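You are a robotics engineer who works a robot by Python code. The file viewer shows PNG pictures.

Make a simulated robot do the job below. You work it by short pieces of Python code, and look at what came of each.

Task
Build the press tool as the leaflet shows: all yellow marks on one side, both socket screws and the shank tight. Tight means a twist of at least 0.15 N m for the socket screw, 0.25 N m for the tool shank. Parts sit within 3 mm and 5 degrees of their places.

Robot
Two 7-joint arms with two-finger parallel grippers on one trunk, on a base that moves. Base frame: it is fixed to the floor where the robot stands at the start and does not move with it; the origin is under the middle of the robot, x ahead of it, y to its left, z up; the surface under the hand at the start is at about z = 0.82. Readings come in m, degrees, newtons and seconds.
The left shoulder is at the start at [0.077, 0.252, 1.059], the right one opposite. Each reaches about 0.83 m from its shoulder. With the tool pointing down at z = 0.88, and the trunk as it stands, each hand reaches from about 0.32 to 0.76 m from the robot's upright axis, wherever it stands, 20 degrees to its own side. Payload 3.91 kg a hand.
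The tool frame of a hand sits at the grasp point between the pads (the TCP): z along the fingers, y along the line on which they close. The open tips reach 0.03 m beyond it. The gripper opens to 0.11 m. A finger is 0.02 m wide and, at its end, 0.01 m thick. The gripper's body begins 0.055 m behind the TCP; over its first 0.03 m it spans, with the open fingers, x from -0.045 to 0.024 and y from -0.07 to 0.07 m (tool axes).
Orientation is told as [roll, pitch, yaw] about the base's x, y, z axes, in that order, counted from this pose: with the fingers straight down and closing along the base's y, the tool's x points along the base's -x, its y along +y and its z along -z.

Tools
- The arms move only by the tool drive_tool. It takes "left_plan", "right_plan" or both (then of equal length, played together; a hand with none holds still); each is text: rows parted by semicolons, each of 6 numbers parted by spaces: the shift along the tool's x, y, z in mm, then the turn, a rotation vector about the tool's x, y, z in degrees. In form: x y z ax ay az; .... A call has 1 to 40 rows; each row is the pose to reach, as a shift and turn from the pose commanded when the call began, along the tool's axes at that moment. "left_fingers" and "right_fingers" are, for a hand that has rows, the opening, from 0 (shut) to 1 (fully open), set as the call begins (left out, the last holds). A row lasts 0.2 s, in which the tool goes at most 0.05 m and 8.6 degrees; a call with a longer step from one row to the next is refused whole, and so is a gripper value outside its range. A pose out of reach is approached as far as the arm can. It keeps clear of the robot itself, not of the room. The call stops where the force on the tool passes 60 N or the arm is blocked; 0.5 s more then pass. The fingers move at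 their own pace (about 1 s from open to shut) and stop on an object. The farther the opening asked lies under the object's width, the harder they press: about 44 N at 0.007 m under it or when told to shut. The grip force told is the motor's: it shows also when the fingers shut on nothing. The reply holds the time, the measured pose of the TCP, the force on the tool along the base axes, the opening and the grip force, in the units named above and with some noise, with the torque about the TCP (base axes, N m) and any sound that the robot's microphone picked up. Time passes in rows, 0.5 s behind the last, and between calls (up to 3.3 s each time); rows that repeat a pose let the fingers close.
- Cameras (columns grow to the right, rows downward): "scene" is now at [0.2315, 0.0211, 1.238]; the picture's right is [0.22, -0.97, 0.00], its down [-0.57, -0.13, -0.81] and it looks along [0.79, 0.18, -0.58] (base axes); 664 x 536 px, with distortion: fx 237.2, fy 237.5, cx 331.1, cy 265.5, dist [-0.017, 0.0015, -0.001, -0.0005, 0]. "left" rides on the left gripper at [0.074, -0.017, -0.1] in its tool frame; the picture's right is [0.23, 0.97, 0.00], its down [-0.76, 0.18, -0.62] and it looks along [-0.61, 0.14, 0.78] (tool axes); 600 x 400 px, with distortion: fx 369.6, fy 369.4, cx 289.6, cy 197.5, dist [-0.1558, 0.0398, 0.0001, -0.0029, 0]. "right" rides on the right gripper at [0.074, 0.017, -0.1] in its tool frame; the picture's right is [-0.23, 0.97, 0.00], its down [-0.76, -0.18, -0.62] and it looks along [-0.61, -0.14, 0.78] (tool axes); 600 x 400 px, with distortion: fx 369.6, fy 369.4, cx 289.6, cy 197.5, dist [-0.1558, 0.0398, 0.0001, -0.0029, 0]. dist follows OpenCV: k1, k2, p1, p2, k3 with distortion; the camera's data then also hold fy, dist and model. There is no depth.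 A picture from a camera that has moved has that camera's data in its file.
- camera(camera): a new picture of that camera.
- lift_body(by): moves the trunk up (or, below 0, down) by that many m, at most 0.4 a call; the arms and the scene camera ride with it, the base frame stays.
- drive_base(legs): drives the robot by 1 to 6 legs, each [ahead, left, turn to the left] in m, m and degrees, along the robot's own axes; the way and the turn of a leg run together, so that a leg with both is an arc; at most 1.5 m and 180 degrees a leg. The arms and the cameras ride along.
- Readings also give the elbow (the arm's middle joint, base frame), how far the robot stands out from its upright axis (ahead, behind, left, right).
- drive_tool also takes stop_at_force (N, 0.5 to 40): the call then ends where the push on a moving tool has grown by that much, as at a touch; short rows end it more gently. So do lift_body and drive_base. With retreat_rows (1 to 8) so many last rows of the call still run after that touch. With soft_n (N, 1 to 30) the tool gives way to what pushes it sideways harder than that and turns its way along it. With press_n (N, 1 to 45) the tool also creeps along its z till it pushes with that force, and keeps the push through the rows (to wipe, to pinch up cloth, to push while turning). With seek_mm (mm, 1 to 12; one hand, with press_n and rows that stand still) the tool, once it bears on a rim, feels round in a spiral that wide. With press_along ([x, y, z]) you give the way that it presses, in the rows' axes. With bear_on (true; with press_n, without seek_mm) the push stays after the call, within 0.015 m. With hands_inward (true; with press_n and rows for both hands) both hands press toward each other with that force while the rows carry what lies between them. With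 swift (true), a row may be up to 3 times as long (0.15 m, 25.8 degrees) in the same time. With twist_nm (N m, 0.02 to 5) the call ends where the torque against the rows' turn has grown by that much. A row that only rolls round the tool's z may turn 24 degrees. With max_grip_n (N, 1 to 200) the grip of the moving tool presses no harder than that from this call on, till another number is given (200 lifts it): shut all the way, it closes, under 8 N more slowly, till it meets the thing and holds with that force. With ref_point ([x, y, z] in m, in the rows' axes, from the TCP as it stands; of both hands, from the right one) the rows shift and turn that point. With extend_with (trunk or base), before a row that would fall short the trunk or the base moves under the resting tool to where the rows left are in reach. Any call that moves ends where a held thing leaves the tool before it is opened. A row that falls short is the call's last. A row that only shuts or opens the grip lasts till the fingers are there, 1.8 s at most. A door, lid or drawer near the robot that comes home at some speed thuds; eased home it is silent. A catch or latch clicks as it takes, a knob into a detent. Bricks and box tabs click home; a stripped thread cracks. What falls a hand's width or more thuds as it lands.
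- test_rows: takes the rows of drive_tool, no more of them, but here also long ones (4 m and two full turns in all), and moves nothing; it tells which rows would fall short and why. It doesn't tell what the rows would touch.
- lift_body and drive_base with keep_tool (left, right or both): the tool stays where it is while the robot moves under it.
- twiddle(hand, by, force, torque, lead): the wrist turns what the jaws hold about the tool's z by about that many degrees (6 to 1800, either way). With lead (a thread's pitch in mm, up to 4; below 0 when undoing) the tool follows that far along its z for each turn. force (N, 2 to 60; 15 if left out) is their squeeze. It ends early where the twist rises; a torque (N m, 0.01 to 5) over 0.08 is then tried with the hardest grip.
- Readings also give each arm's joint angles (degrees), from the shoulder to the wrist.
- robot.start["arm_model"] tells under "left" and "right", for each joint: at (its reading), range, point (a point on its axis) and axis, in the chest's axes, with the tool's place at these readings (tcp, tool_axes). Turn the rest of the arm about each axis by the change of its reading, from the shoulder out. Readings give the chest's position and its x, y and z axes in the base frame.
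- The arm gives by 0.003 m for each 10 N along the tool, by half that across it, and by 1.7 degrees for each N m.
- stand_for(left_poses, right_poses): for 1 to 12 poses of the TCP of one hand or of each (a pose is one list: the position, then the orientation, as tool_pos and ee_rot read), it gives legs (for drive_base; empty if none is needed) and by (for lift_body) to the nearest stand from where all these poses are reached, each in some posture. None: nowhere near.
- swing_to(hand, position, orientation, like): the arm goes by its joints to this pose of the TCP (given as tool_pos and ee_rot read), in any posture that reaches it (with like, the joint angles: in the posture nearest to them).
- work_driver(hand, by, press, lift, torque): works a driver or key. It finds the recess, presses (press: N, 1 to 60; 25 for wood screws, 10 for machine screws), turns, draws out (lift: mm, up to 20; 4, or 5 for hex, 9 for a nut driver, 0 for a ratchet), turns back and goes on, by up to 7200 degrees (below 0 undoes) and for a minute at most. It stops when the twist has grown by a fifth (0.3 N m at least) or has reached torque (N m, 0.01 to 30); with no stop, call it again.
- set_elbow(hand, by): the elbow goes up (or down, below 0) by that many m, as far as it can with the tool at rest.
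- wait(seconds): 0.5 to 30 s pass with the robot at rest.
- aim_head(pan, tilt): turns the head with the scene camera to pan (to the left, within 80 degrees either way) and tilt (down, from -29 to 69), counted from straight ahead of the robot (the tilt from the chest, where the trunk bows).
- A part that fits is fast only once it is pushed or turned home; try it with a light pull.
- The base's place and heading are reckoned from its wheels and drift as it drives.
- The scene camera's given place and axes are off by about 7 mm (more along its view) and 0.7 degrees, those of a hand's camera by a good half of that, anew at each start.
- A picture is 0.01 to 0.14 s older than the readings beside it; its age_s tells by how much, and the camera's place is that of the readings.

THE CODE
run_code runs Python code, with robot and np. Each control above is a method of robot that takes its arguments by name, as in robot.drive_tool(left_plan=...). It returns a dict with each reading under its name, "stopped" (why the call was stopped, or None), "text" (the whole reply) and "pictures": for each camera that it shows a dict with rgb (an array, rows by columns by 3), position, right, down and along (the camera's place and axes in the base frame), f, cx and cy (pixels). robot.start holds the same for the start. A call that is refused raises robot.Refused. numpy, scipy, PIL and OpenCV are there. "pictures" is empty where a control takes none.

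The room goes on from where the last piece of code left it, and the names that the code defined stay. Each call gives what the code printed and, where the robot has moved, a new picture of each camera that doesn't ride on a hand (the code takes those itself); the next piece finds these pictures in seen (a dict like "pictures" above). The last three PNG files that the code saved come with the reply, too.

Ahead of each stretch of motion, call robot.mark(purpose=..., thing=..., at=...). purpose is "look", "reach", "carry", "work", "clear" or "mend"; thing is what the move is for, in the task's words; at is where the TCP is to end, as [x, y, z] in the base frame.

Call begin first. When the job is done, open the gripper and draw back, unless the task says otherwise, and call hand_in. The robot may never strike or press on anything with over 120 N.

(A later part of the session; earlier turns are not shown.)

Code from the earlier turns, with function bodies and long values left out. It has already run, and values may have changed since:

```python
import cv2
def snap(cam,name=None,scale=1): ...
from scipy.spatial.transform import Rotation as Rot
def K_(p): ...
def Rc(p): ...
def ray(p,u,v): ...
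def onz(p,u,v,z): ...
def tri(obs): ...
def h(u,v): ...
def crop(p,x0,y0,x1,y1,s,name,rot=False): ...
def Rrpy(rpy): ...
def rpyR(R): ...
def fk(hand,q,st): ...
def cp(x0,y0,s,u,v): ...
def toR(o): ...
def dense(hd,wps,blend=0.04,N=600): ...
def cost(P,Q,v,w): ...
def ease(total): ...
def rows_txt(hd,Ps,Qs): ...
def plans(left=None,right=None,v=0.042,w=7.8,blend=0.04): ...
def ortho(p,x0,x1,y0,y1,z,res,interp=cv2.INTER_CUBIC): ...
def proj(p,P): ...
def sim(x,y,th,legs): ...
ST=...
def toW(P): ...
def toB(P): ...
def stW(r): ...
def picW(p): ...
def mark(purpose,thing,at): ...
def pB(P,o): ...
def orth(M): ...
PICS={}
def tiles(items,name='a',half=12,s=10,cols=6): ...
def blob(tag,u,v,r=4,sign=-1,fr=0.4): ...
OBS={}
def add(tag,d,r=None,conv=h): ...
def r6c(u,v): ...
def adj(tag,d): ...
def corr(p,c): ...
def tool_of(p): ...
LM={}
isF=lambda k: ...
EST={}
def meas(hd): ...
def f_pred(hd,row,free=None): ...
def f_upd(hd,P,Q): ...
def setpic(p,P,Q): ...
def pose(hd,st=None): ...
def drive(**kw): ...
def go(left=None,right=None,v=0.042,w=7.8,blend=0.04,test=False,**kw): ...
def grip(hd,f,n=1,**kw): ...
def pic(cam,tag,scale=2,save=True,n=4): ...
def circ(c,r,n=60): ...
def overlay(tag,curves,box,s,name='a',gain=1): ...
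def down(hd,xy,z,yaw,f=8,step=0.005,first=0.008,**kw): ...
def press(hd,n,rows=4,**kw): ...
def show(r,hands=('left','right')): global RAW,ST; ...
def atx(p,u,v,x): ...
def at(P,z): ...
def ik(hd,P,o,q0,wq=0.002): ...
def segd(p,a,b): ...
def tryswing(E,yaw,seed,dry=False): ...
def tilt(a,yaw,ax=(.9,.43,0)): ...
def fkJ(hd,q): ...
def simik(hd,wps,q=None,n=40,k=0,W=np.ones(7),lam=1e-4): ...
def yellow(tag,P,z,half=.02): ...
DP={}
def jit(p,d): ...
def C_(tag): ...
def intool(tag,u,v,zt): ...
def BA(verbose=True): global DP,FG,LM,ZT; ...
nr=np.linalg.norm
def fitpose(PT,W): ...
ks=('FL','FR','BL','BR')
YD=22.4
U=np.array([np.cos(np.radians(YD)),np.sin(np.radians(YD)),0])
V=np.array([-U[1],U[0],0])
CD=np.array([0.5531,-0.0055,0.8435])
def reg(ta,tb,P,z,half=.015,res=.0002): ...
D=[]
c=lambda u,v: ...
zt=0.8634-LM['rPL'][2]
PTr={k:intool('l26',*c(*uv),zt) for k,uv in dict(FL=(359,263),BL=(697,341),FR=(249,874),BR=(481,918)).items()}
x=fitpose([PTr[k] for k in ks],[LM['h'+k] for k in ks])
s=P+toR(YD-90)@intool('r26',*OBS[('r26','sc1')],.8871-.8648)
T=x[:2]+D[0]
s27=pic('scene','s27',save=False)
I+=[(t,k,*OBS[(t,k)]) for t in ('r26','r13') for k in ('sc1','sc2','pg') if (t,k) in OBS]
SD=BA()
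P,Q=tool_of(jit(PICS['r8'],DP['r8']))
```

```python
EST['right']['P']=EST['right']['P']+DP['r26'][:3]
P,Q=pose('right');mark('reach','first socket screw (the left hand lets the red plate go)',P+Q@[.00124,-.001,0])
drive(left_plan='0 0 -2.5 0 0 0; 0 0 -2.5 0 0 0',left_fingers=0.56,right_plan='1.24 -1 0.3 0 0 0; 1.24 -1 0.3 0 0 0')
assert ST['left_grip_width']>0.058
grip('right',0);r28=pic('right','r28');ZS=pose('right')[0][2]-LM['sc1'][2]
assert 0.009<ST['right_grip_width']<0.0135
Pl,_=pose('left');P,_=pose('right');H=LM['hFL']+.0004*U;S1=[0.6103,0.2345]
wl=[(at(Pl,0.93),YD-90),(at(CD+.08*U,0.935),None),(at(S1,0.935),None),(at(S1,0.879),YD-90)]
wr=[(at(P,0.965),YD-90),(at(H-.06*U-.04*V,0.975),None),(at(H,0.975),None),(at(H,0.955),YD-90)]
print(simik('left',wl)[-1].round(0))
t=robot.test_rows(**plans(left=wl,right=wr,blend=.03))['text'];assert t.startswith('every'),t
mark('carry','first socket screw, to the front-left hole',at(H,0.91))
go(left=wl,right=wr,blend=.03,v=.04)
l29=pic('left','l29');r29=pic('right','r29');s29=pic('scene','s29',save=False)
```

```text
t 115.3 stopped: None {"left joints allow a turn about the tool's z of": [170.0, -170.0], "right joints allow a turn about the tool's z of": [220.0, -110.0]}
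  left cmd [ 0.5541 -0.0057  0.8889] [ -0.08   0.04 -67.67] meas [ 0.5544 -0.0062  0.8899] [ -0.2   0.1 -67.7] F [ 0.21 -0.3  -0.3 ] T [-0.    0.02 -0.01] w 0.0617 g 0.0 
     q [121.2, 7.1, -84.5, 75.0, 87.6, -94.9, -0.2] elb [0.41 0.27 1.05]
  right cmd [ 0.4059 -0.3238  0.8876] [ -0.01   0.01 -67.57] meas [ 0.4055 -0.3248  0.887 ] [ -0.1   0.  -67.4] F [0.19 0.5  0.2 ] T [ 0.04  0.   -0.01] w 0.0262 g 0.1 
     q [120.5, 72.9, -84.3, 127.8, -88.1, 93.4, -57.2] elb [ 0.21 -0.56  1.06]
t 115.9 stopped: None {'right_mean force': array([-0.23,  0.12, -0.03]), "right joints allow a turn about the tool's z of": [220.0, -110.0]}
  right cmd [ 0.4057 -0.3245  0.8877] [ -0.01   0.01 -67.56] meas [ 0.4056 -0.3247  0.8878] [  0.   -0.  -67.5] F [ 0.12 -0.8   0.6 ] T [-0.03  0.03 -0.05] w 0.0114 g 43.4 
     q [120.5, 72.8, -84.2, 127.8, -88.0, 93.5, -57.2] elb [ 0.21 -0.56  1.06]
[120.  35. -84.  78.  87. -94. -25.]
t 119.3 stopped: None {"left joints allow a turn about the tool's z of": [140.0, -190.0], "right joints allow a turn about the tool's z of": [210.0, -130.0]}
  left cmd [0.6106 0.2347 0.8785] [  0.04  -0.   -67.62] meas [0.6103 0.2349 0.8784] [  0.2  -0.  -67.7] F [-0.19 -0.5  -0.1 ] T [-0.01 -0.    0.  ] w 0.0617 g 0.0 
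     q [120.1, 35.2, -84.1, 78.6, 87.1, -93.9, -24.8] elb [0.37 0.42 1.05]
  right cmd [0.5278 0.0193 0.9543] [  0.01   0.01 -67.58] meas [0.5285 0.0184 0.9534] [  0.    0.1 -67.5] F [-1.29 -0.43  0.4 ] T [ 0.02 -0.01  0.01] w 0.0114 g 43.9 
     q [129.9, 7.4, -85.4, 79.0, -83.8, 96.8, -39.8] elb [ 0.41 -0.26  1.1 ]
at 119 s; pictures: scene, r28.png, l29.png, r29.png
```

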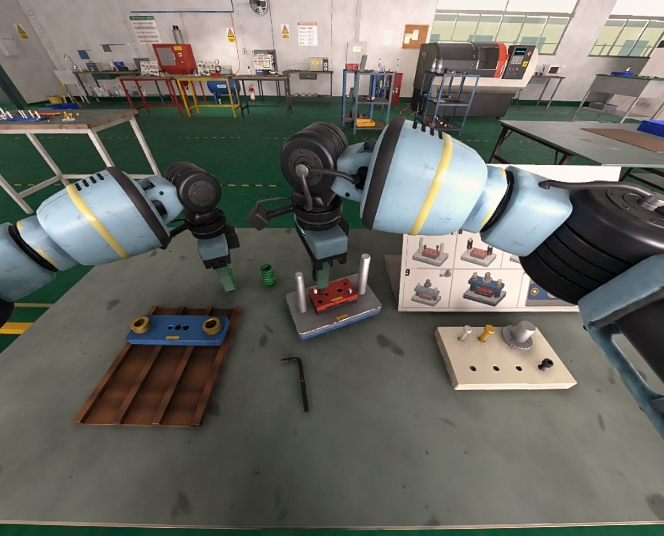

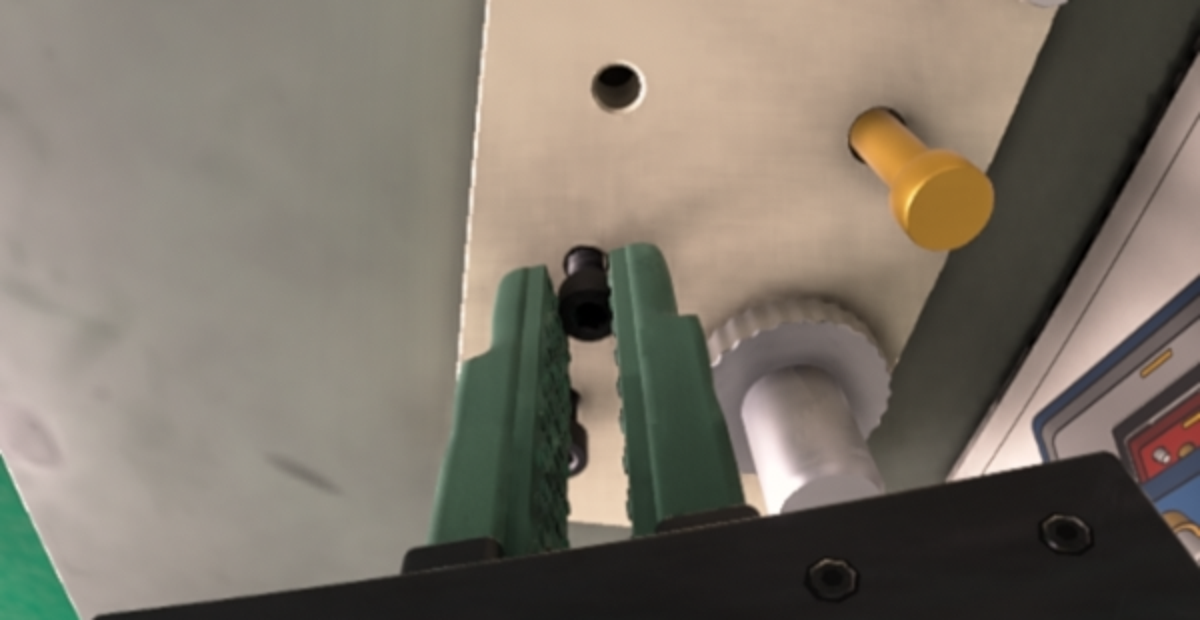

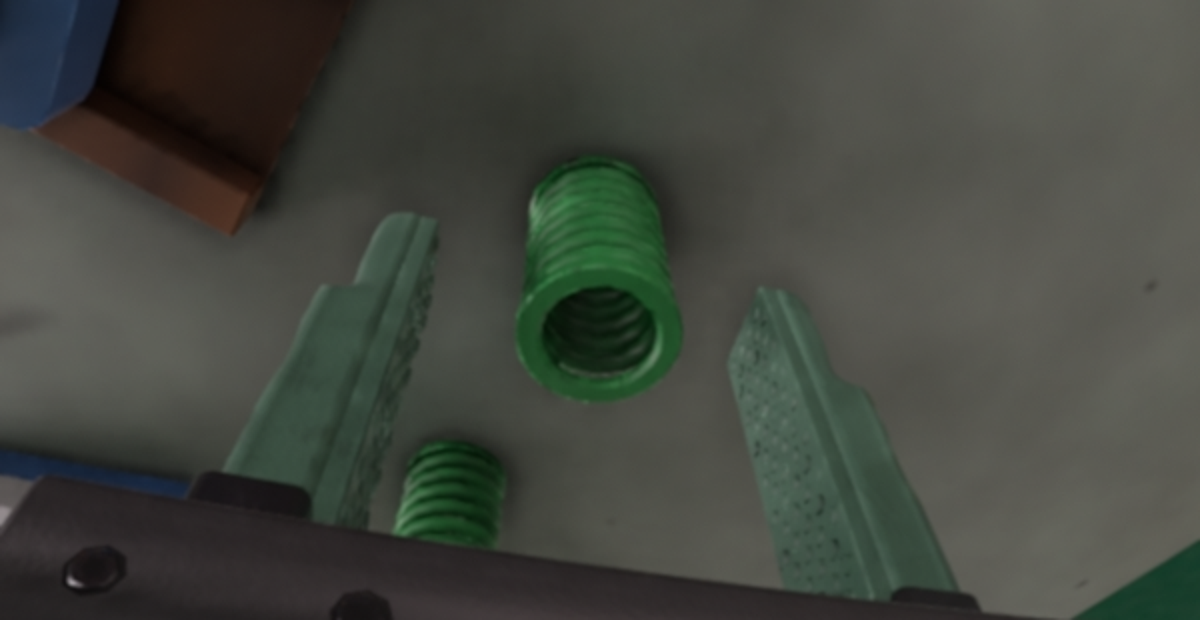

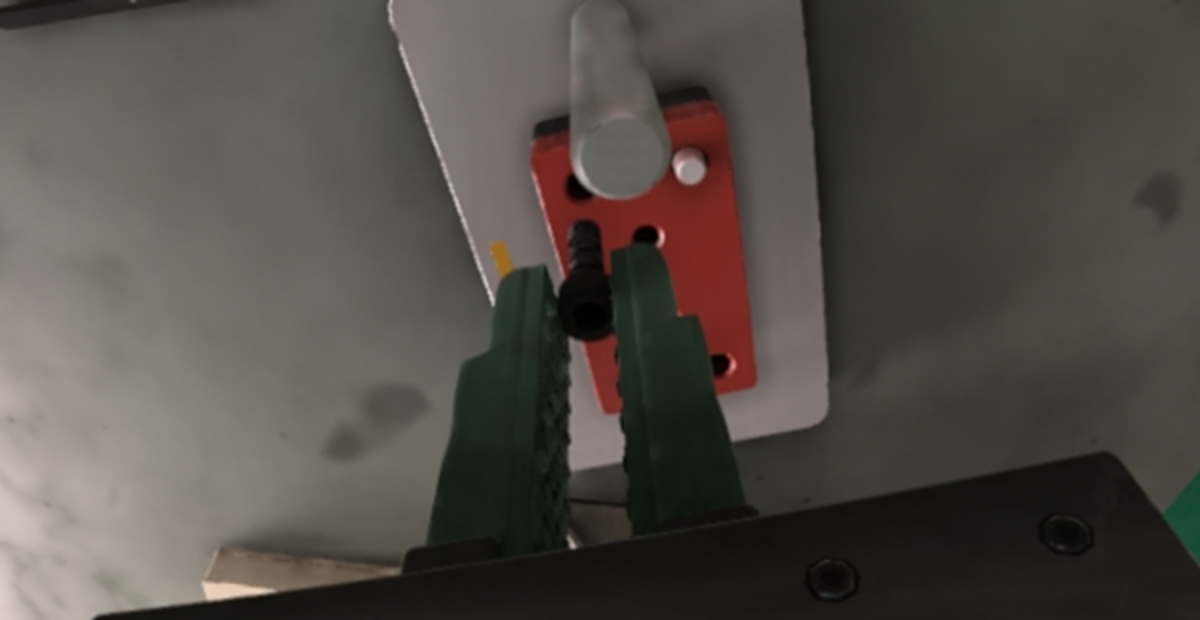

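```python
ZR=0.8693
def up(P,z): return np.array([P[0],P[1],z])
P,Q=pose('right');t=intool('r29',*h(587,315),.0232);print(t*1e3);s=P+Q@t
for z in (.05,.055,.06): print(intool('r29',*h(585,220),z)*1e3)
overlay('r29',[circ(up(LM['hFL'],ZR),.0055),circ(up(LM['hBR'],ZR),.0055),circ(up(LM['hBL'],ZR),.005),circ(up(CD+.0148*V,ZR),.0047),circ(s,.0062),circ(s-[0,0,.035],.0035)],(255,60,385,200),8,gain=1.8)
crop(s29,290,245,370,325,10,'b')
```

```text
[-1.0372 -0.4605 23.2   ]
[ 7.1293  1.3931 50.    ]
[ 4.8618  0.9228 55.    ]
[ 2.5942  0.4525 60.    ]
at 119 s; pictures: a.png, b.png
```

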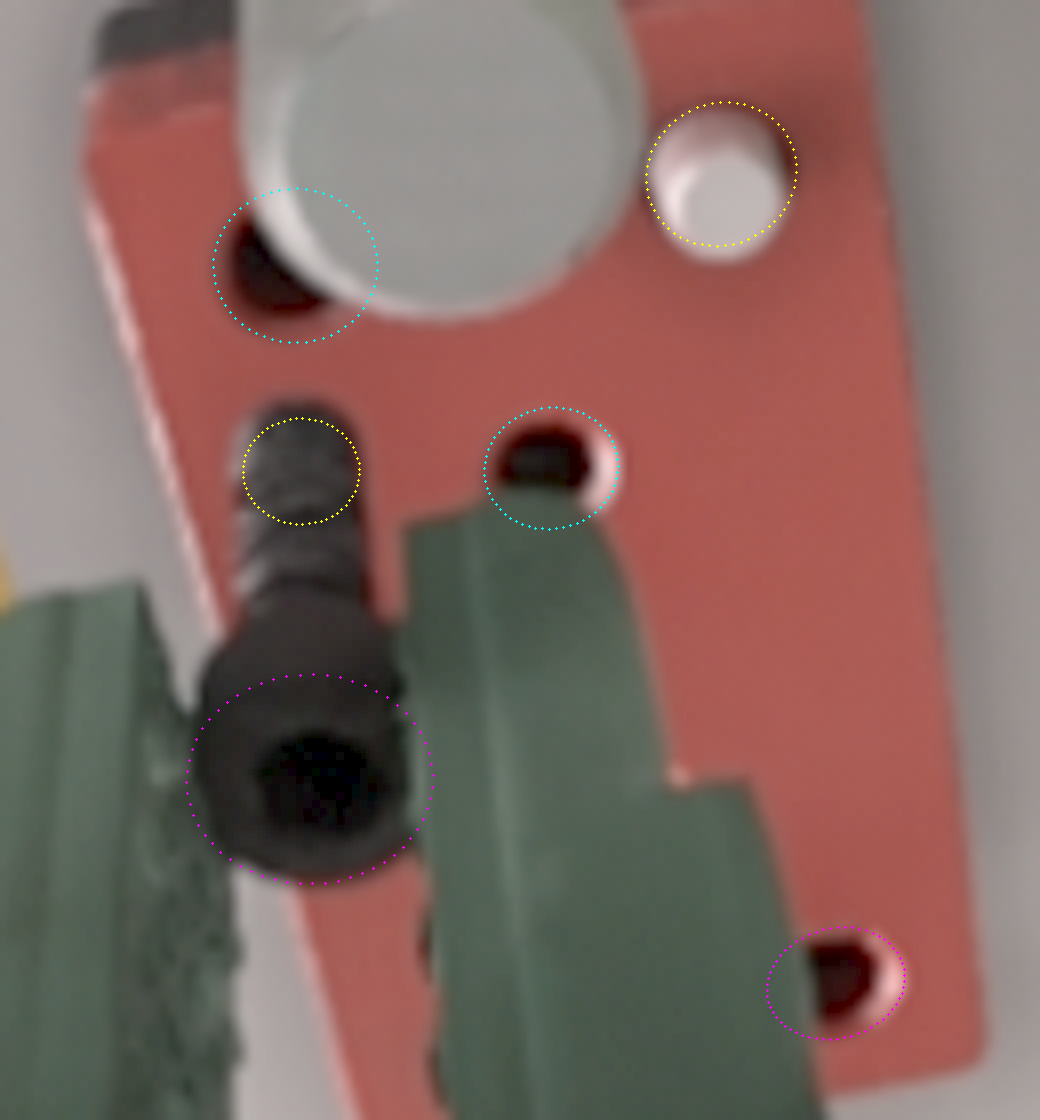

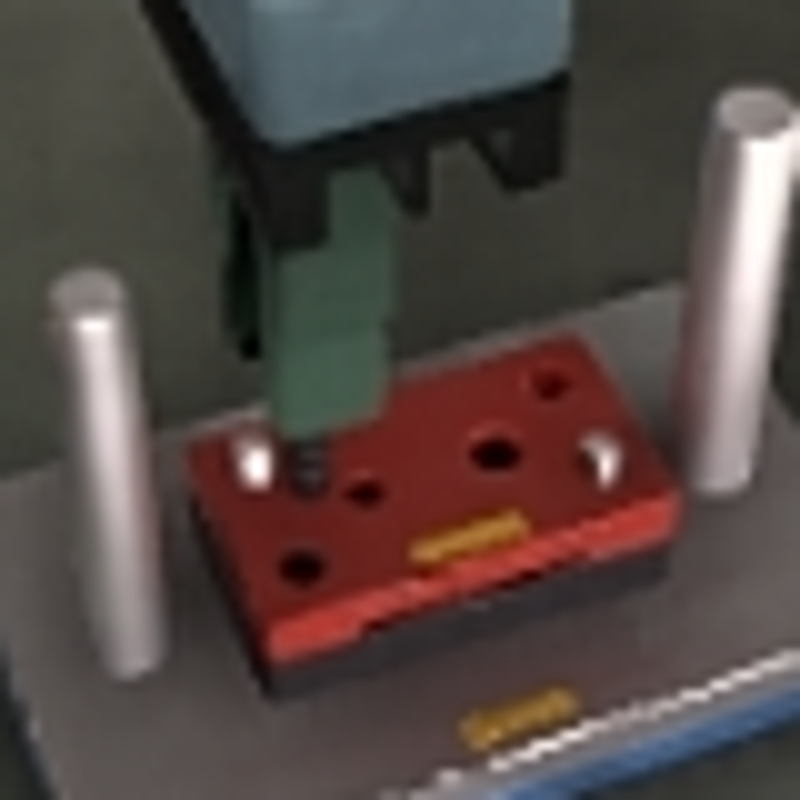

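```python
f=lambda X:(proj(C_('s29'),X)[0]-[290,245]+.5)*10-.5
print(f(s-[0,0,.033]),f(P-[0,0,.056]),f(up(LM['hFL'],ZR)))
TS=np.array([-.0009,-.0004,0])
T=LM['hFL']-toR(YD-90)@TS
mark('work','first socket screw, into its hole',at(T,0.904))
down('right',T,0.9005,YD-90,f=4,step=.005)
r30=pic('right','r30');s30=pic('scene','s30',save=False);crop(s30,290,245,370,325,10,'b')
```

```text
[306.2814 467.329 ] [300.3878 466.4567] [299.2418 564.9315]
t 122.2 stopped: stopped in row 11 (right hand): the force on the tool changed by as much as was asked; the commanded pose now lies on the row's line, as far along as the tool got {"right joints allow a turn about the tool's z of": [210.0, -130.0]}
  right cmd [0.5272 0.021  0.9054] [ -0.01   0.03 -67.58] meas [0.5272 0.0209 0.9049] [ -0.    0.1 -67.5] F [-0.48 -0.71 -0.2 ] T [-0.01  0.02  0.  ] w 0.0114 g 44.6 
     q [125.7, 7.7, -88.0, 80.8, -87.2, 92.9, -39.0] elb [ 0.41 -0.27  1.08]
at 122 s; pictures: scene, r30.png, b.png
```

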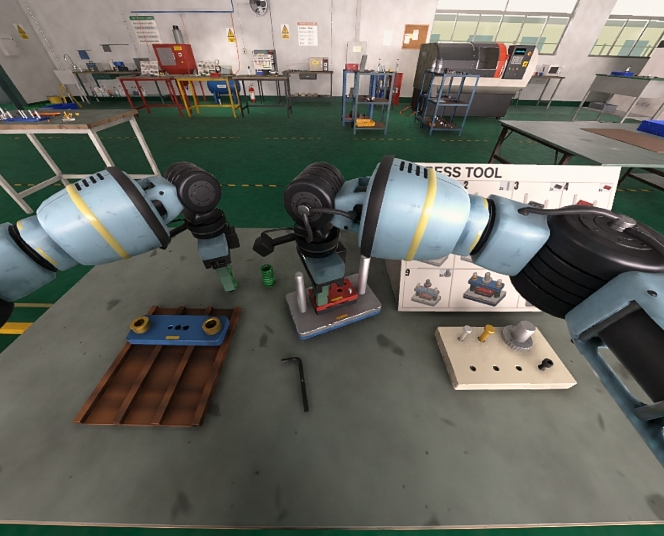

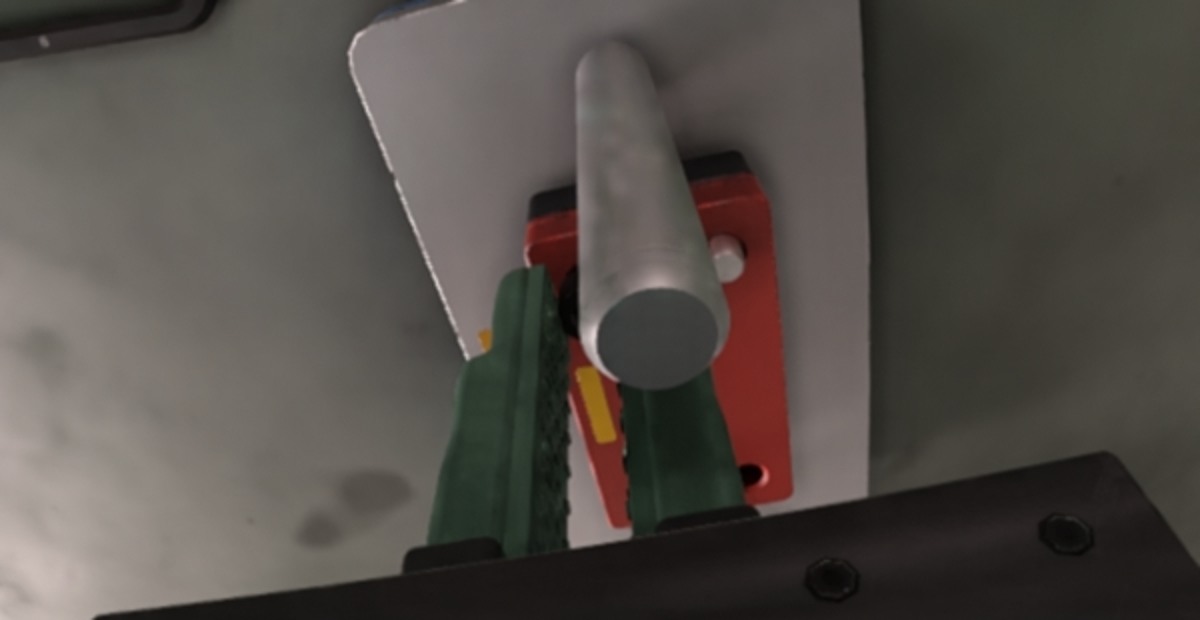

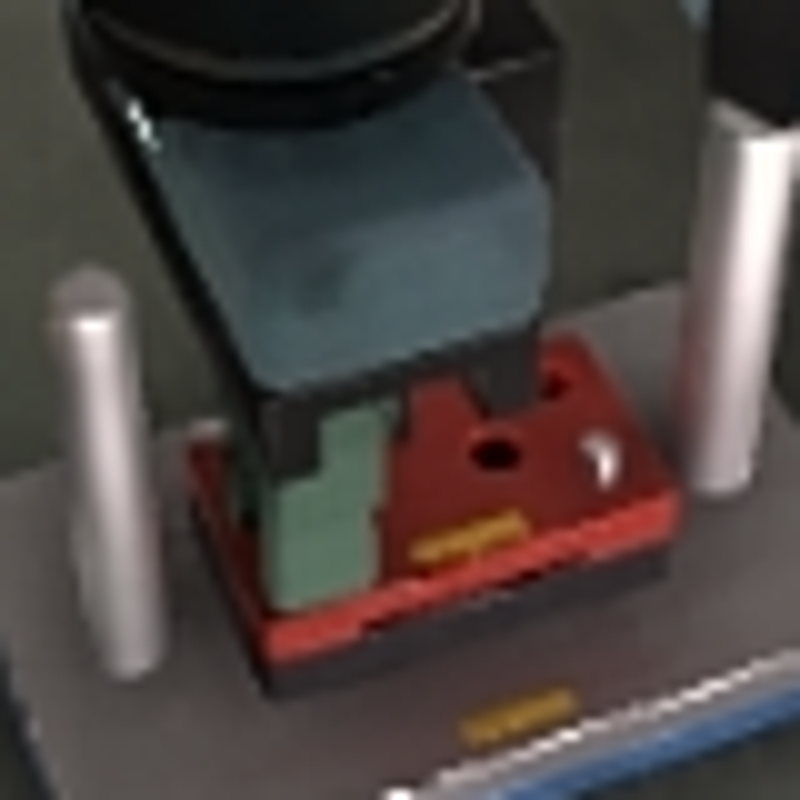

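```python
def fingerpt(obs,sgn):
    A=np.zeros((3,3));b=np.zeros(3)
    for t,uv in obs:
        o=intool(t,*h(*uv),-.05);d=intool(t,*h(*uv),0)-o;d/=nr(d);o=o-[0,sgn*PICS[t]['st']['right_grip_width']/2,0];M=np.eye(3)-np.outer(d,d);A+=M;b+=M@o
    return np.linalg.solve(A,b)*1e3
print('carriage outer -',fingerpt([('r7',(327,565)),('r9',(424,548)),('r5',(88,596))],-1))
print('carriage outer +',fingerpt([('r7',(843,490)),('r9',(734,509)),('r5',(1157,427))],1))
print('finger base outer -',fingerpt([('r7',(354,555)),('r9',(447,540)),('r5',(119,588))],-1))
print('finger base outer +',fingerpt([('r7',(831,488)),('r9',(724,507)),('r5',(1137,425))],1))
print('tip outer +',fingerpt([('r7',(712,238)),('r9',(645,252)),('r5',(908,199))],1))
print('body edge',intool('r9',*h(597,545),-.055)*1e3)
def roll(a,dz=0,step=24):
    n=int(np.ceil(abs(a)/step));return '; '.join('0 0 %.2f 0 0 %.2f'%(dz*(i+1)/n,a*(i+1)/n) for i in range(n))
for kw in (dict(right_plan=roll(200),ref_point=[-.0009,0,0]),dict(right_plan=roll(200,.7))):
    try: print(robot.test_rows(**kw)['text'])
    except Exception as ex: print(ex)
```

```text
carriage outer - [ 12.6109 -15.6711 -44.6473]
carriage outer + [ 10.4032  15.7654 -44.4406]
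finger base outer - [  9.7177 -14.1484 -41.131 ]
finger base outer + [  9.0429  14.7567 -42.4877]
tip outer + [ 8.9282 10.3583 25.7251]
body edge [ 20.4365   4.4618 -55.    ]
every row is in reach
every row is in reach
at 122 s; pictures: scene
```

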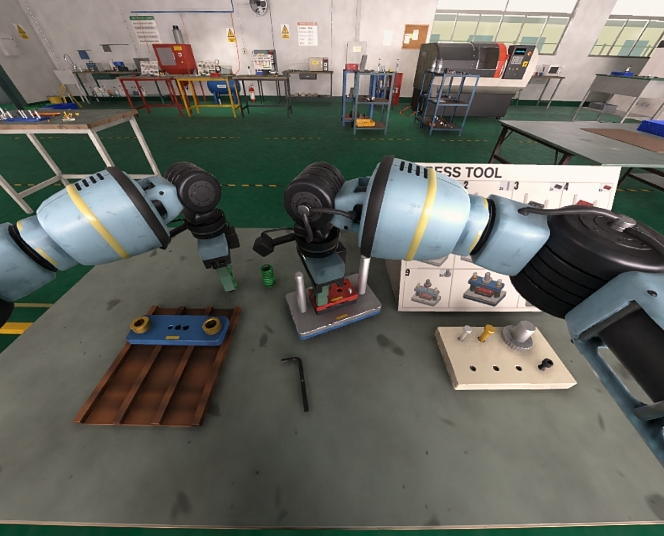

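```python
def stroke(a,dz,pre=0,off=(0,0),step=23,**kw):
    n=int(np.ceil(abs(a)/step));rows=[];o=np.array([off[0],off[1],0])
    for i in range(1,n+1):
        an=a*i/n;d=o-Rot.from_euler('z',an,degrees=True).apply(o);rows.append('%.2f %.2f %.2f 0 0 %.2f'%(d[0],d[1],pre+dz*i/n,an))
    return '; '.join(rows)
pl_=stroke(200,0.7,pre=2.0,off=(-.9,0))
print(robot.test_rows(right_plan=pl_)['text'])
mark('work','first socket screw, turn in',at(LM['hFL'],0.9))
drive(right_plan=pl_,twist_nm=0.15)
r31=pic('right','r31');s31=pic('scene','s31',save=False);crop(s31,290,245,370,325,10,'b')
```

```text
every row is in reach
Traceback (most recent call last):
  File "code73", line 10, in <module>
    drive(right_plan=pl_,twist_nm=0.15)
    ~~~~~^^^^^^^^^^^^^^^^^^^^^^^^^^^^^^
  File "code30", line 50, in drive
    r=robot.drive_tool(**kw);hands=[hd for hd in ('left','right') if hd+'_plan' in kw]
Refused: row 1 steps farther than a row can; nothing moved
at 122 s; pictures: scene
```

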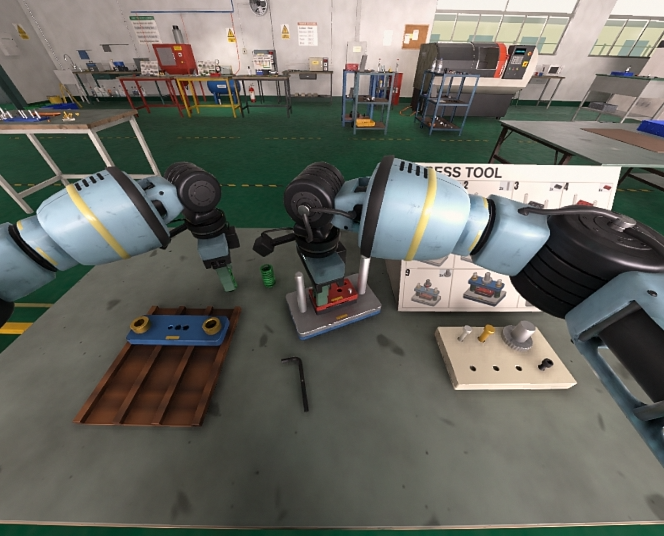

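```python
def stroke(a,dz,pre=0,off=(0,0),step=23,shift=(0,0)):
    s=np.sign(a);n=int(np.ceil((abs(a)-8)/step));rows=[];o=np.array([off[0],off[1],0])
    for an in np.linspace(8*s,a,n+1):
        d=o-Rot.from_euler('z',an,degrees=True).apply(o);rows.append('%.2f %.2f %.2f 0 0 %.2f'%(d[0]+shift[0],d[1]+shift[1],pre+dz*an/a,an))
    return '; '.join(rows)
for st in (20,8.4):
    try: drive(right_plan=stroke(200,0.7,pre=2.0,off=(-.9,0),step=st),twist_nm=0.15);break
    except robot.Refused as ex: print(st,ex)
r31=pic('right','r31');s31=pic('scene','s31',save=False);crop(s31,290,245,370,325,10,'b')
```

```text
t 124.8 stopped: None {"right joints allow a turn about the tool's z of": [10.0, -330.0]}
  right cmd [0.5275 0.0193 0.9027] [ 0.02 -0.02 92.42] meas [0.5278 0.0191 0.9055] [ 0.  -0.1 92.5] F [-1.93  1.15  3.4 ] T [0.01 0.08 0.01] w 0.0114 g 43.6 
     q [127.9, 8.0, -90.9, 80.9, -84.7, 90.5, 160.6] elb [ 0.41 -0.27  1.09]
at 125 s; pictures: scene, r31.png, b.png
```

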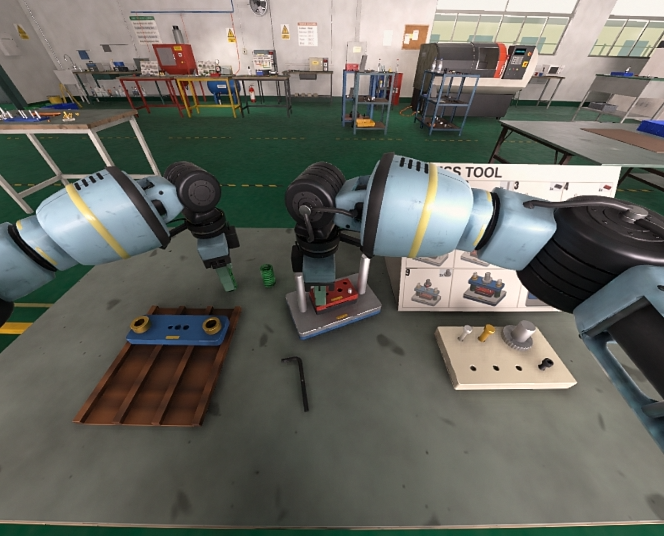

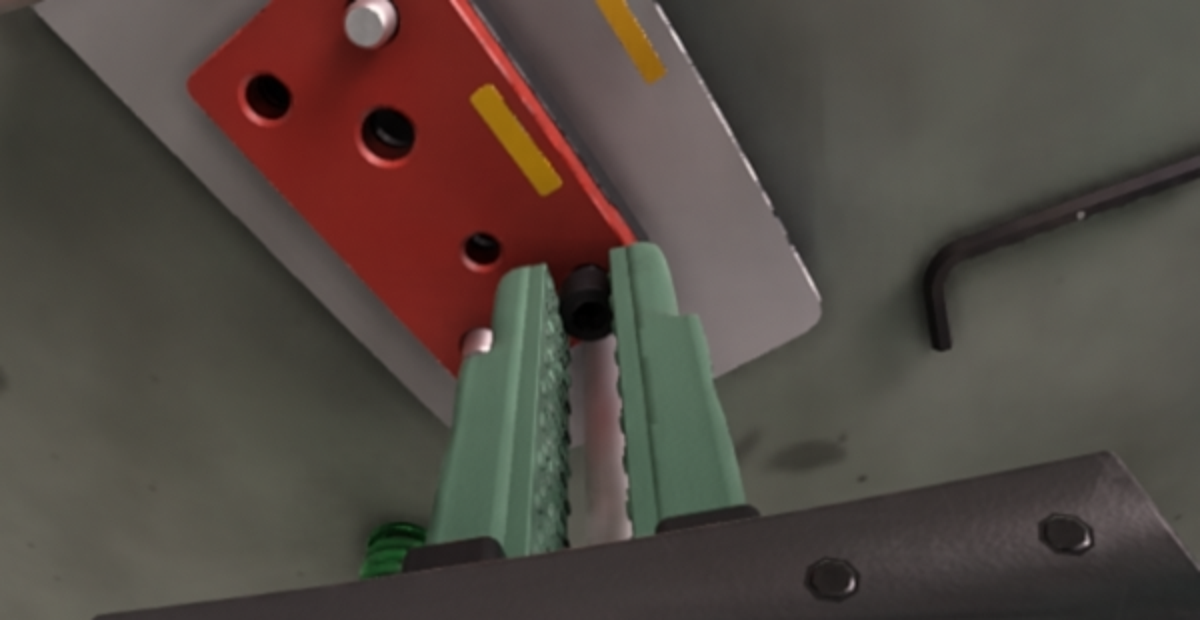

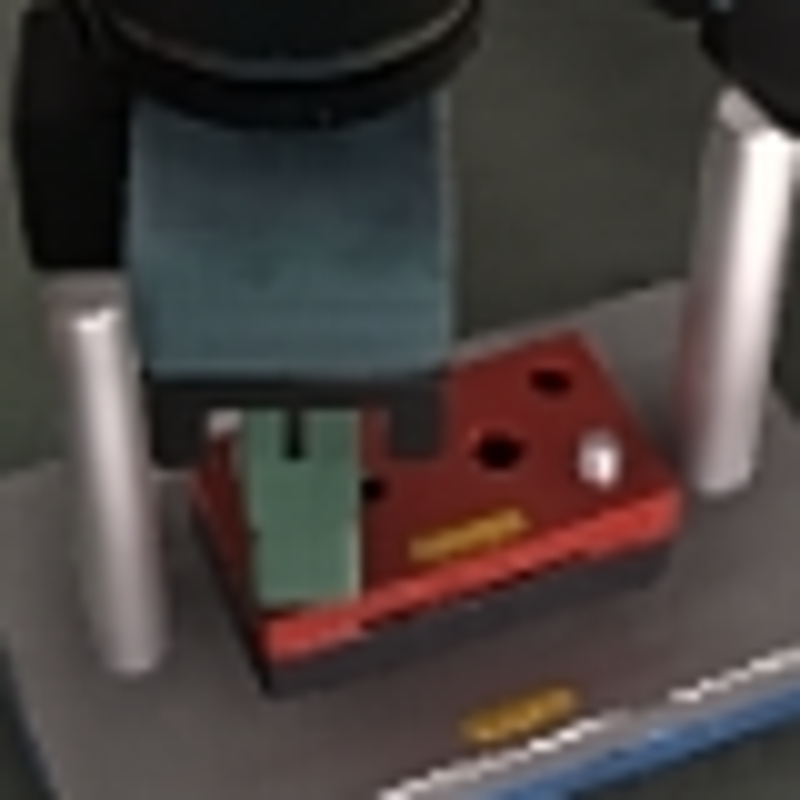

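```python
def back(xy,z,a=-320,op=0.155):
    P,Q=pose('right');d=Q.T@(np.array([xy[0],xy[1],z])-P)*1e3
    drive(right_plan='%.2f %.2f %.2f 0 0 0'%tuple(d),right_fingers=op)
    if ST['right_grip_width']<op*.11-.002: grip('right',op)
    n=int(np.ceil(abs(a)/23.5));drive(right_plan='; '.join('0 0 0 0 0 %.2f'%(a*(i+1)/n) for i in range(n)))
SC=np.array([0.5271,0.0203])
back(SC,0.9045)
r32=pic('right','r32')
assert not ST['stopped']
grip('right',0)
drive(right_plan=stroke(320,1.1,pre=1.5,step=22.5),twist_nm=0.15)
r33=pic('right','r33')
```

```text
t 125.6 stopped: None {"right joints allow a turn about the tool's z of": [10.0, -330.0]}
  right cmd [0.527  0.0198 0.906 ] [ 0.03 -0.09 92.39] meas [0.5278 0.0192 0.9058] [ 0.  -0.1 92.4] F [-0.   0.1  0. ] T [-0.    0.02 -0.01] w 0.0171 g 0.1 
     q [128.0, 8.0, -90.9, 81.0, -84.7, 90.6, 160.9] elb [ 0.41 -0.27  1.09]
t 128.8 stopped: None {"right joints allow a turn about the tool's z of": [330.0, -10.0]}
  right cmd [0.5267 0.0194 0.9052] [ 0.11 -0.04 52.54] meas [0.5278 0.0191 0.9049] [ 0.1 -0.  52.6] F [-0.29 -0.31 -0.2 ] T [ 0.01 -0.01 -0.02] w 0.0171 g 0.1 
     q [124.6, 7.9, -86.5, 81.0, -88.5, 93.9, -159.0] elb [ 0.41 -0.27  1.07]
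t 129.4 stopped: None {'right_mean force': array([-0.41,  0.28, -0.16]), "right joints allow a turn about the tool's z of": [330.0, -10.0]}
  right cmd [0.5265 0.0195 0.9051] [ 0.14 -0.03 52.55] meas [0.5274 0.0194 0.9048] [ 0.2 -0.  52.6] F [0.08 0.8  0.7 ] T [ 0.06  0.05 -0.01] w 0.0117 g 43.9 
     q [124.6, 7.9, -86.5, 81.0, -88.5, 93.9, -158.9] elb [ 0.41 -0.26  1.07]
t 132.8 stopped: None {"right joints allow a turn about the tool's z of": [10.0, -330.0]}
  right cmd [0.527  0.0205 0.9025] [ 0.09 -0.11 92.55] meas [0.5271 0.0199 0.9032] [-0.1  0.1 92.2] F [-1.29 -0.33  5.3 ] T [-0.04  0.02  0.02] w 0.0117 g 44.1 
     q [127.3, 7.8, -90.4, 80.9, -85.5, 91.0, 161.3] elb [ 0.41 -0.27  1.09]
at 133 s; pictures: scene, r32.png, r33.png
```

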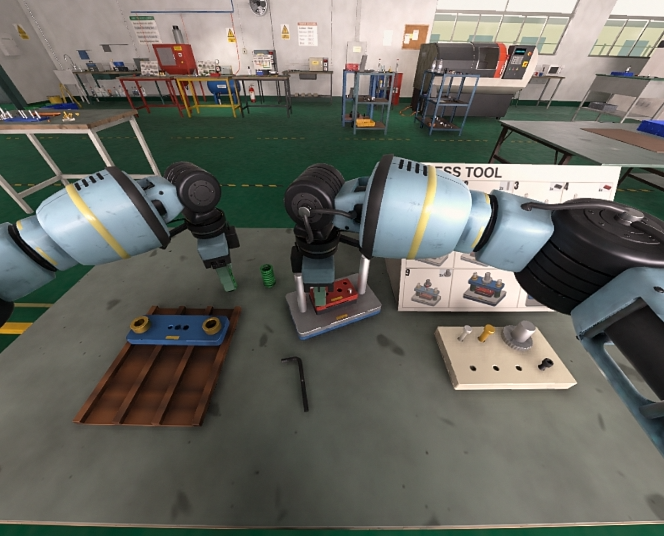

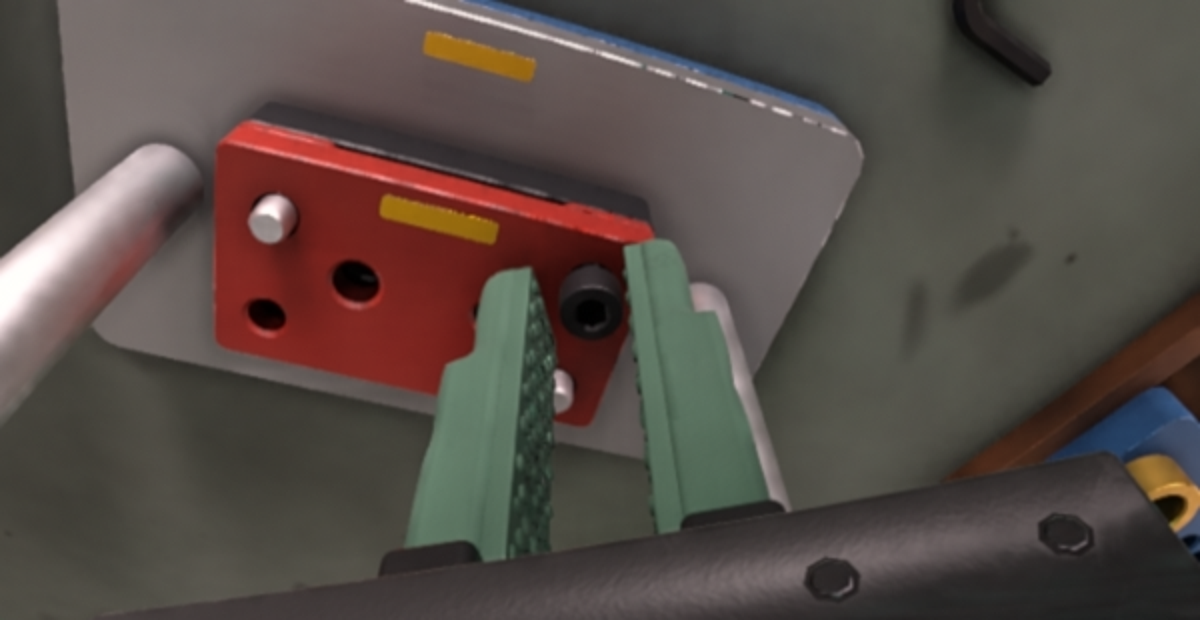

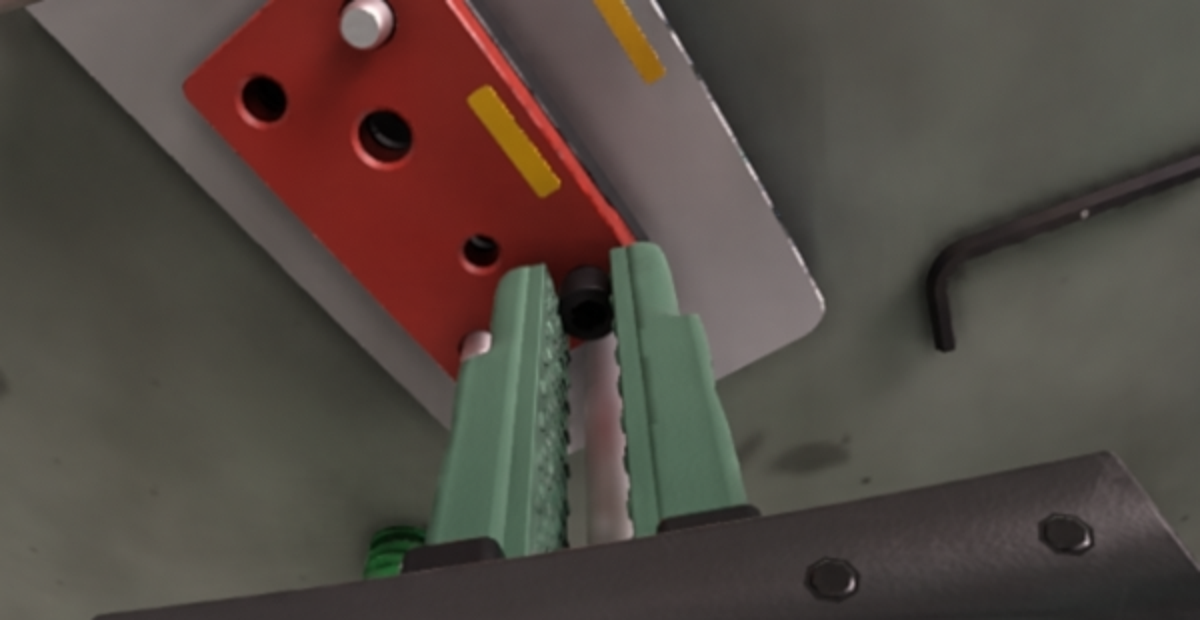

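```python
SC=np.array([0.5269,0.0203])
for i,z in enumerate((0.9042,0.9032)):
    back(SC,z)
    if ST['stopped'] or np.abs(ST['right_force']).max()>3: break
    pic('right','r34_%d'%i,save=False)
    grip('right',0)
    drive(right_plan=stroke(320,1.1,pre=0.3,step=22.5),twist_nm=0.15)
    pic('right','r35_%d'%i)
    if ST['stopped']: break
```

```text
t 133.5 stopped: None {"right joints allow a turn about the tool's z of": [10.0, -330.0]}
  right cmd [0.5269 0.0203 0.9042] [ 0.09 -0.11 92.55] meas [0.527 0.02  0.903] [-0.1  0.1 92.1] F [0.6  0.11 0.  ] T [-0.    0.01  0.05] w 0.0168 g 0.2 
     q [127.4, 7.9, -90.4, 81.0, -85.4, 91.0, 161.4] elb [ 0.41 -0.27  1.09]
t 136.8 stopped: None {"right joints allow a turn about the tool's z of": [330.0, -10.0]}
  right cmd [0.5275 0.0203 0.9035] [ 0.12  0.07 52.42] meas [0.5275 0.0197 0.9035] [ 0.1  0.1 52.4] F [-0.12  0.9   0.5 ] T [-0.04 -0.02 -0.01] w 0.0168 g 0.2 
     q [124.2, 7.8, -86.3, 80.8, -88.8, 94.2, -158.9] elb [ 0.41 -0.27  1.07]
t 137.3 stopped: None {'right_mean force': array([-0.57,  0.13,  0.06]), "right joints allow a turn about the tool's z of": [330.0, -10.0]}
  right cmd [0.5274 0.0204 0.9034] [ 0.14  0.07 52.44] meas [0.5271 0.0199 0.9034] [ 0.2  0.1 52.5] F [-1.3  -0.03  0.2 ] T [0.01 0.09 0.01] w 0.0119 g 44.1 
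     q [124.2, 7.8, -86.2, 80.9, -88.8, 94.2, -159.0] elb [ 0.41 -0.27  1.07]
t 140.7 stopped: None {"right joints allow a turn about the tool's z of": [10.0, -330.0]}
  right cmd [0.5269 0.0205 0.9017] [ 0.05  0.12 92.34] meas [0.5273 0.02   0.9011] [ 0.   0.2 92.3] F [-1.41  0.27  0.4 ] T [0.05 0.   0.02] w 0.0119 g 43.7 
     q [127.6, 7.8, -91.0, 80.9, -85.1, 90.5, 161.1] elb [ 0.41 -0.27  1.09]
t 141.4 stopped: None {"right joints allow a turn about the tool's z of": [10.0, -330.0]}
  right cmd [0.5269 0.0199 0.9033] [ 0.03  0.13 92.32] meas [0.5283 0.0199 0.9037] [ 0.   0.1 92.3] F [-0.3  -0.01 -0.5 ] T [-0.03  0.01  0.02] w 0.0171 g 0.0 
     q [127.6, 7.9, -90.9, 80.9, -85.0, 90.6, 161.0] elb [ 0.41 -0.27  1.09]
t 144.6 stopped: None {"right joints allow a turn about the tool's z of": [330.0, -10.0]}
  right cmd [0.5267 0.0182 0.9031] [ 0.08  0.13 52.44] meas [0.528  0.019  0.9033] [ 0.1  0.1 52.5] F [-0.09 -0.4   0.  ] T [-0.02  0.01 -0.03] w 0.0171 g 0.1 
     q [123.8, 7.8, -85.8, 80.9, -89.4, 94.6, -158.9] elb [ 0.41 -0.27  1.07]
t 145.6 stopped: None {'right_mean force': array([-0.77,  0.47,  0.14]), "right joints allow a turn about the tool's z of": [330.0, -10.0]}
  right cmd [0.5267 0.0182 0.9031] [ 0.08  0.13 52.44] meas [0.5273 0.0188 0.9029] [ 0.2  0.2 52.4] F [-2.74  1.73 -0.6 ] T [0.05 0.   0.03] w 0.011 g 44.2 
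     q [123.8, 7.8, -85.7, 80.9, -89.3, 94.7, -158.9] elb [ 0.41 -0.27  1.07]
t 149.0 stopped: None {"right joints allow a turn about the tool's z of": [10.0, -330.0]}
  right cmd [0.5259 0.0194 0.9015] [-0.03 -0.02 92.3 ] meas [0.5267 0.0195 0.9016] [-0.1 -0.  92.2] F [-1.72  0.66  0.1 ] T [-0.02 -0.06 -0.03] w 0.011 g 44.5 
     q [127.7, 8.0, -91.2, 81.1, -84.9, 90.2, 161.1] elb [ 0.41 -0.27  1.09]
at 149 s; pictures: scene, r35_0.png, r35_1.png
```

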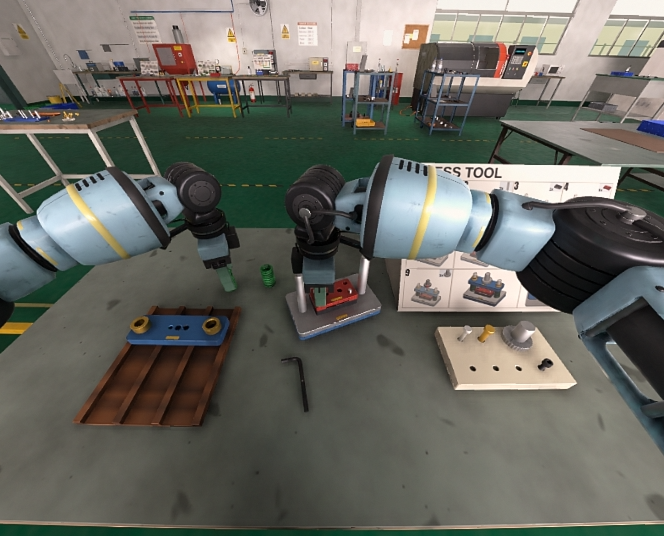

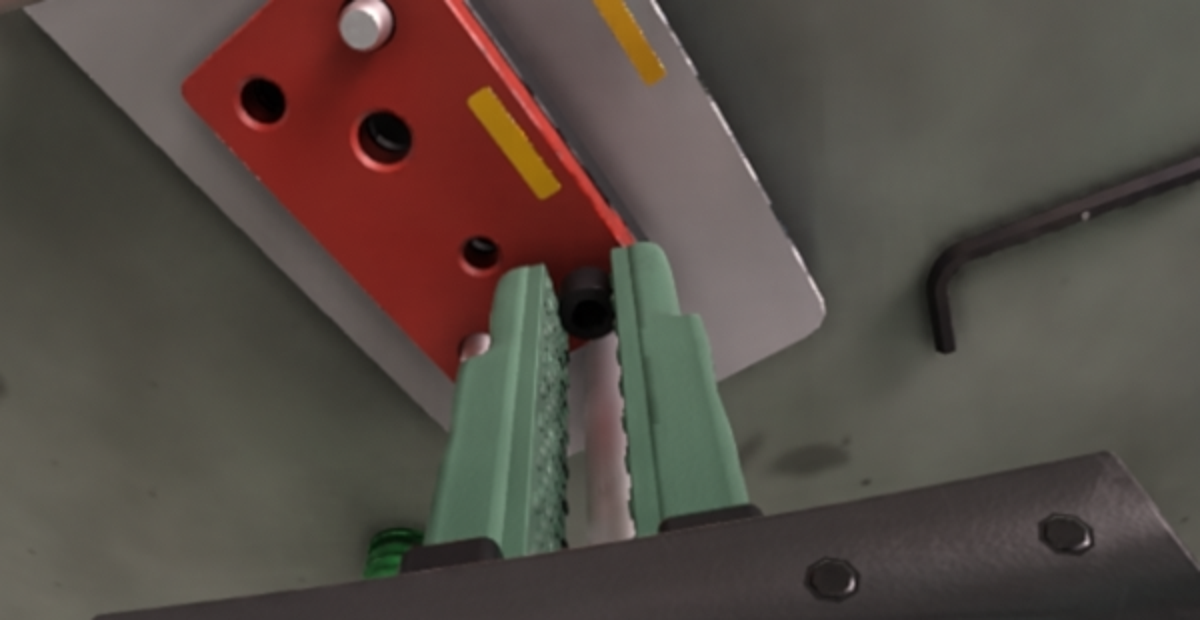

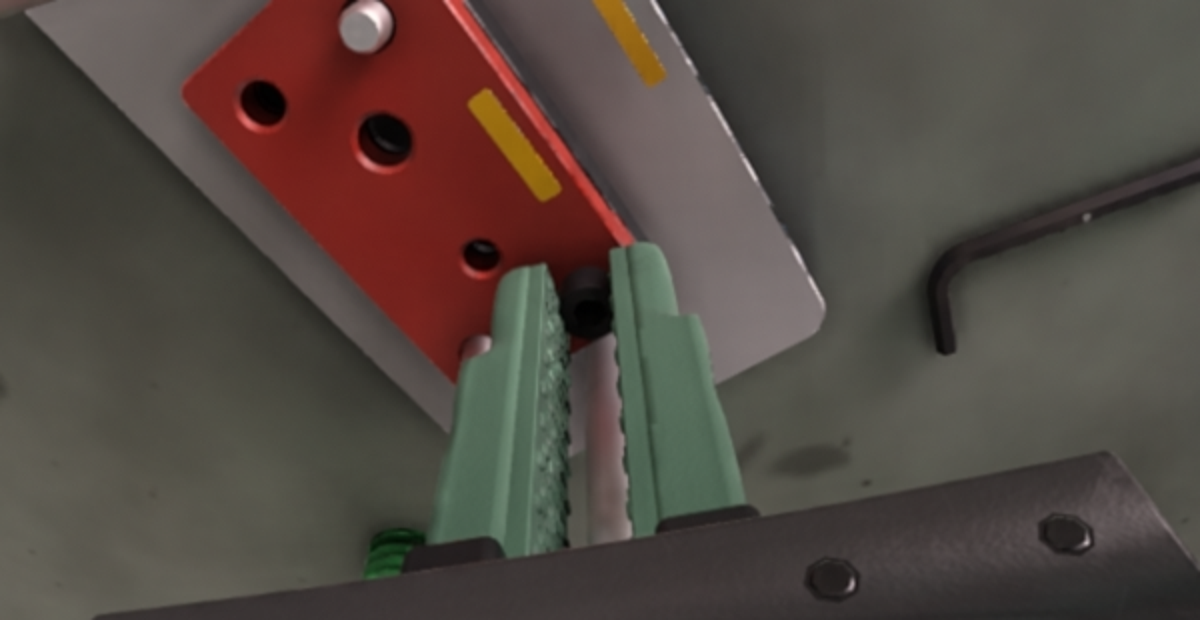

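```python
I=add('r32',dict(qBR=(266,317),qPR=(356,283),dFR=(268,226),sA=(591,313)))+add('r32',dict(k4=(1071,258)),r=5)+add('r31',dict(qBR=(265,99),qPR=(386,136),qPL=(481,251),dFR=(366,22)))+add('r31',dict(k4=(862,479)),r=5)
I+=add('r29',dict(qPL=(553,468),qBR=(838,982),dBL=(729,204),pL=(452,148)),conv=lambda u,v:cp(255,60,8,u,v))+add('r29',dict(k3=(283,436)),r=3)
OBS[('r32','hY')]=yellow('r32',LM['hY'],LM['hY'][2],half=.016)
for t in ('r31','r32'): OBS[(t,'qY')]=yellow(t,CD-.021*U,ZR,half=.015)
I+=[(t,k,*OBS[(t,k)]) for t,k in (('r32','hY'),('r31','qY'),('r32','qY'))]
for t in ('r34_0','r34_1'): I.append((t,'head',*h(591,311)))
tiles(I,cols=7,half=20,s=5)
```

```text
at 149 s; pictures: a.png
```

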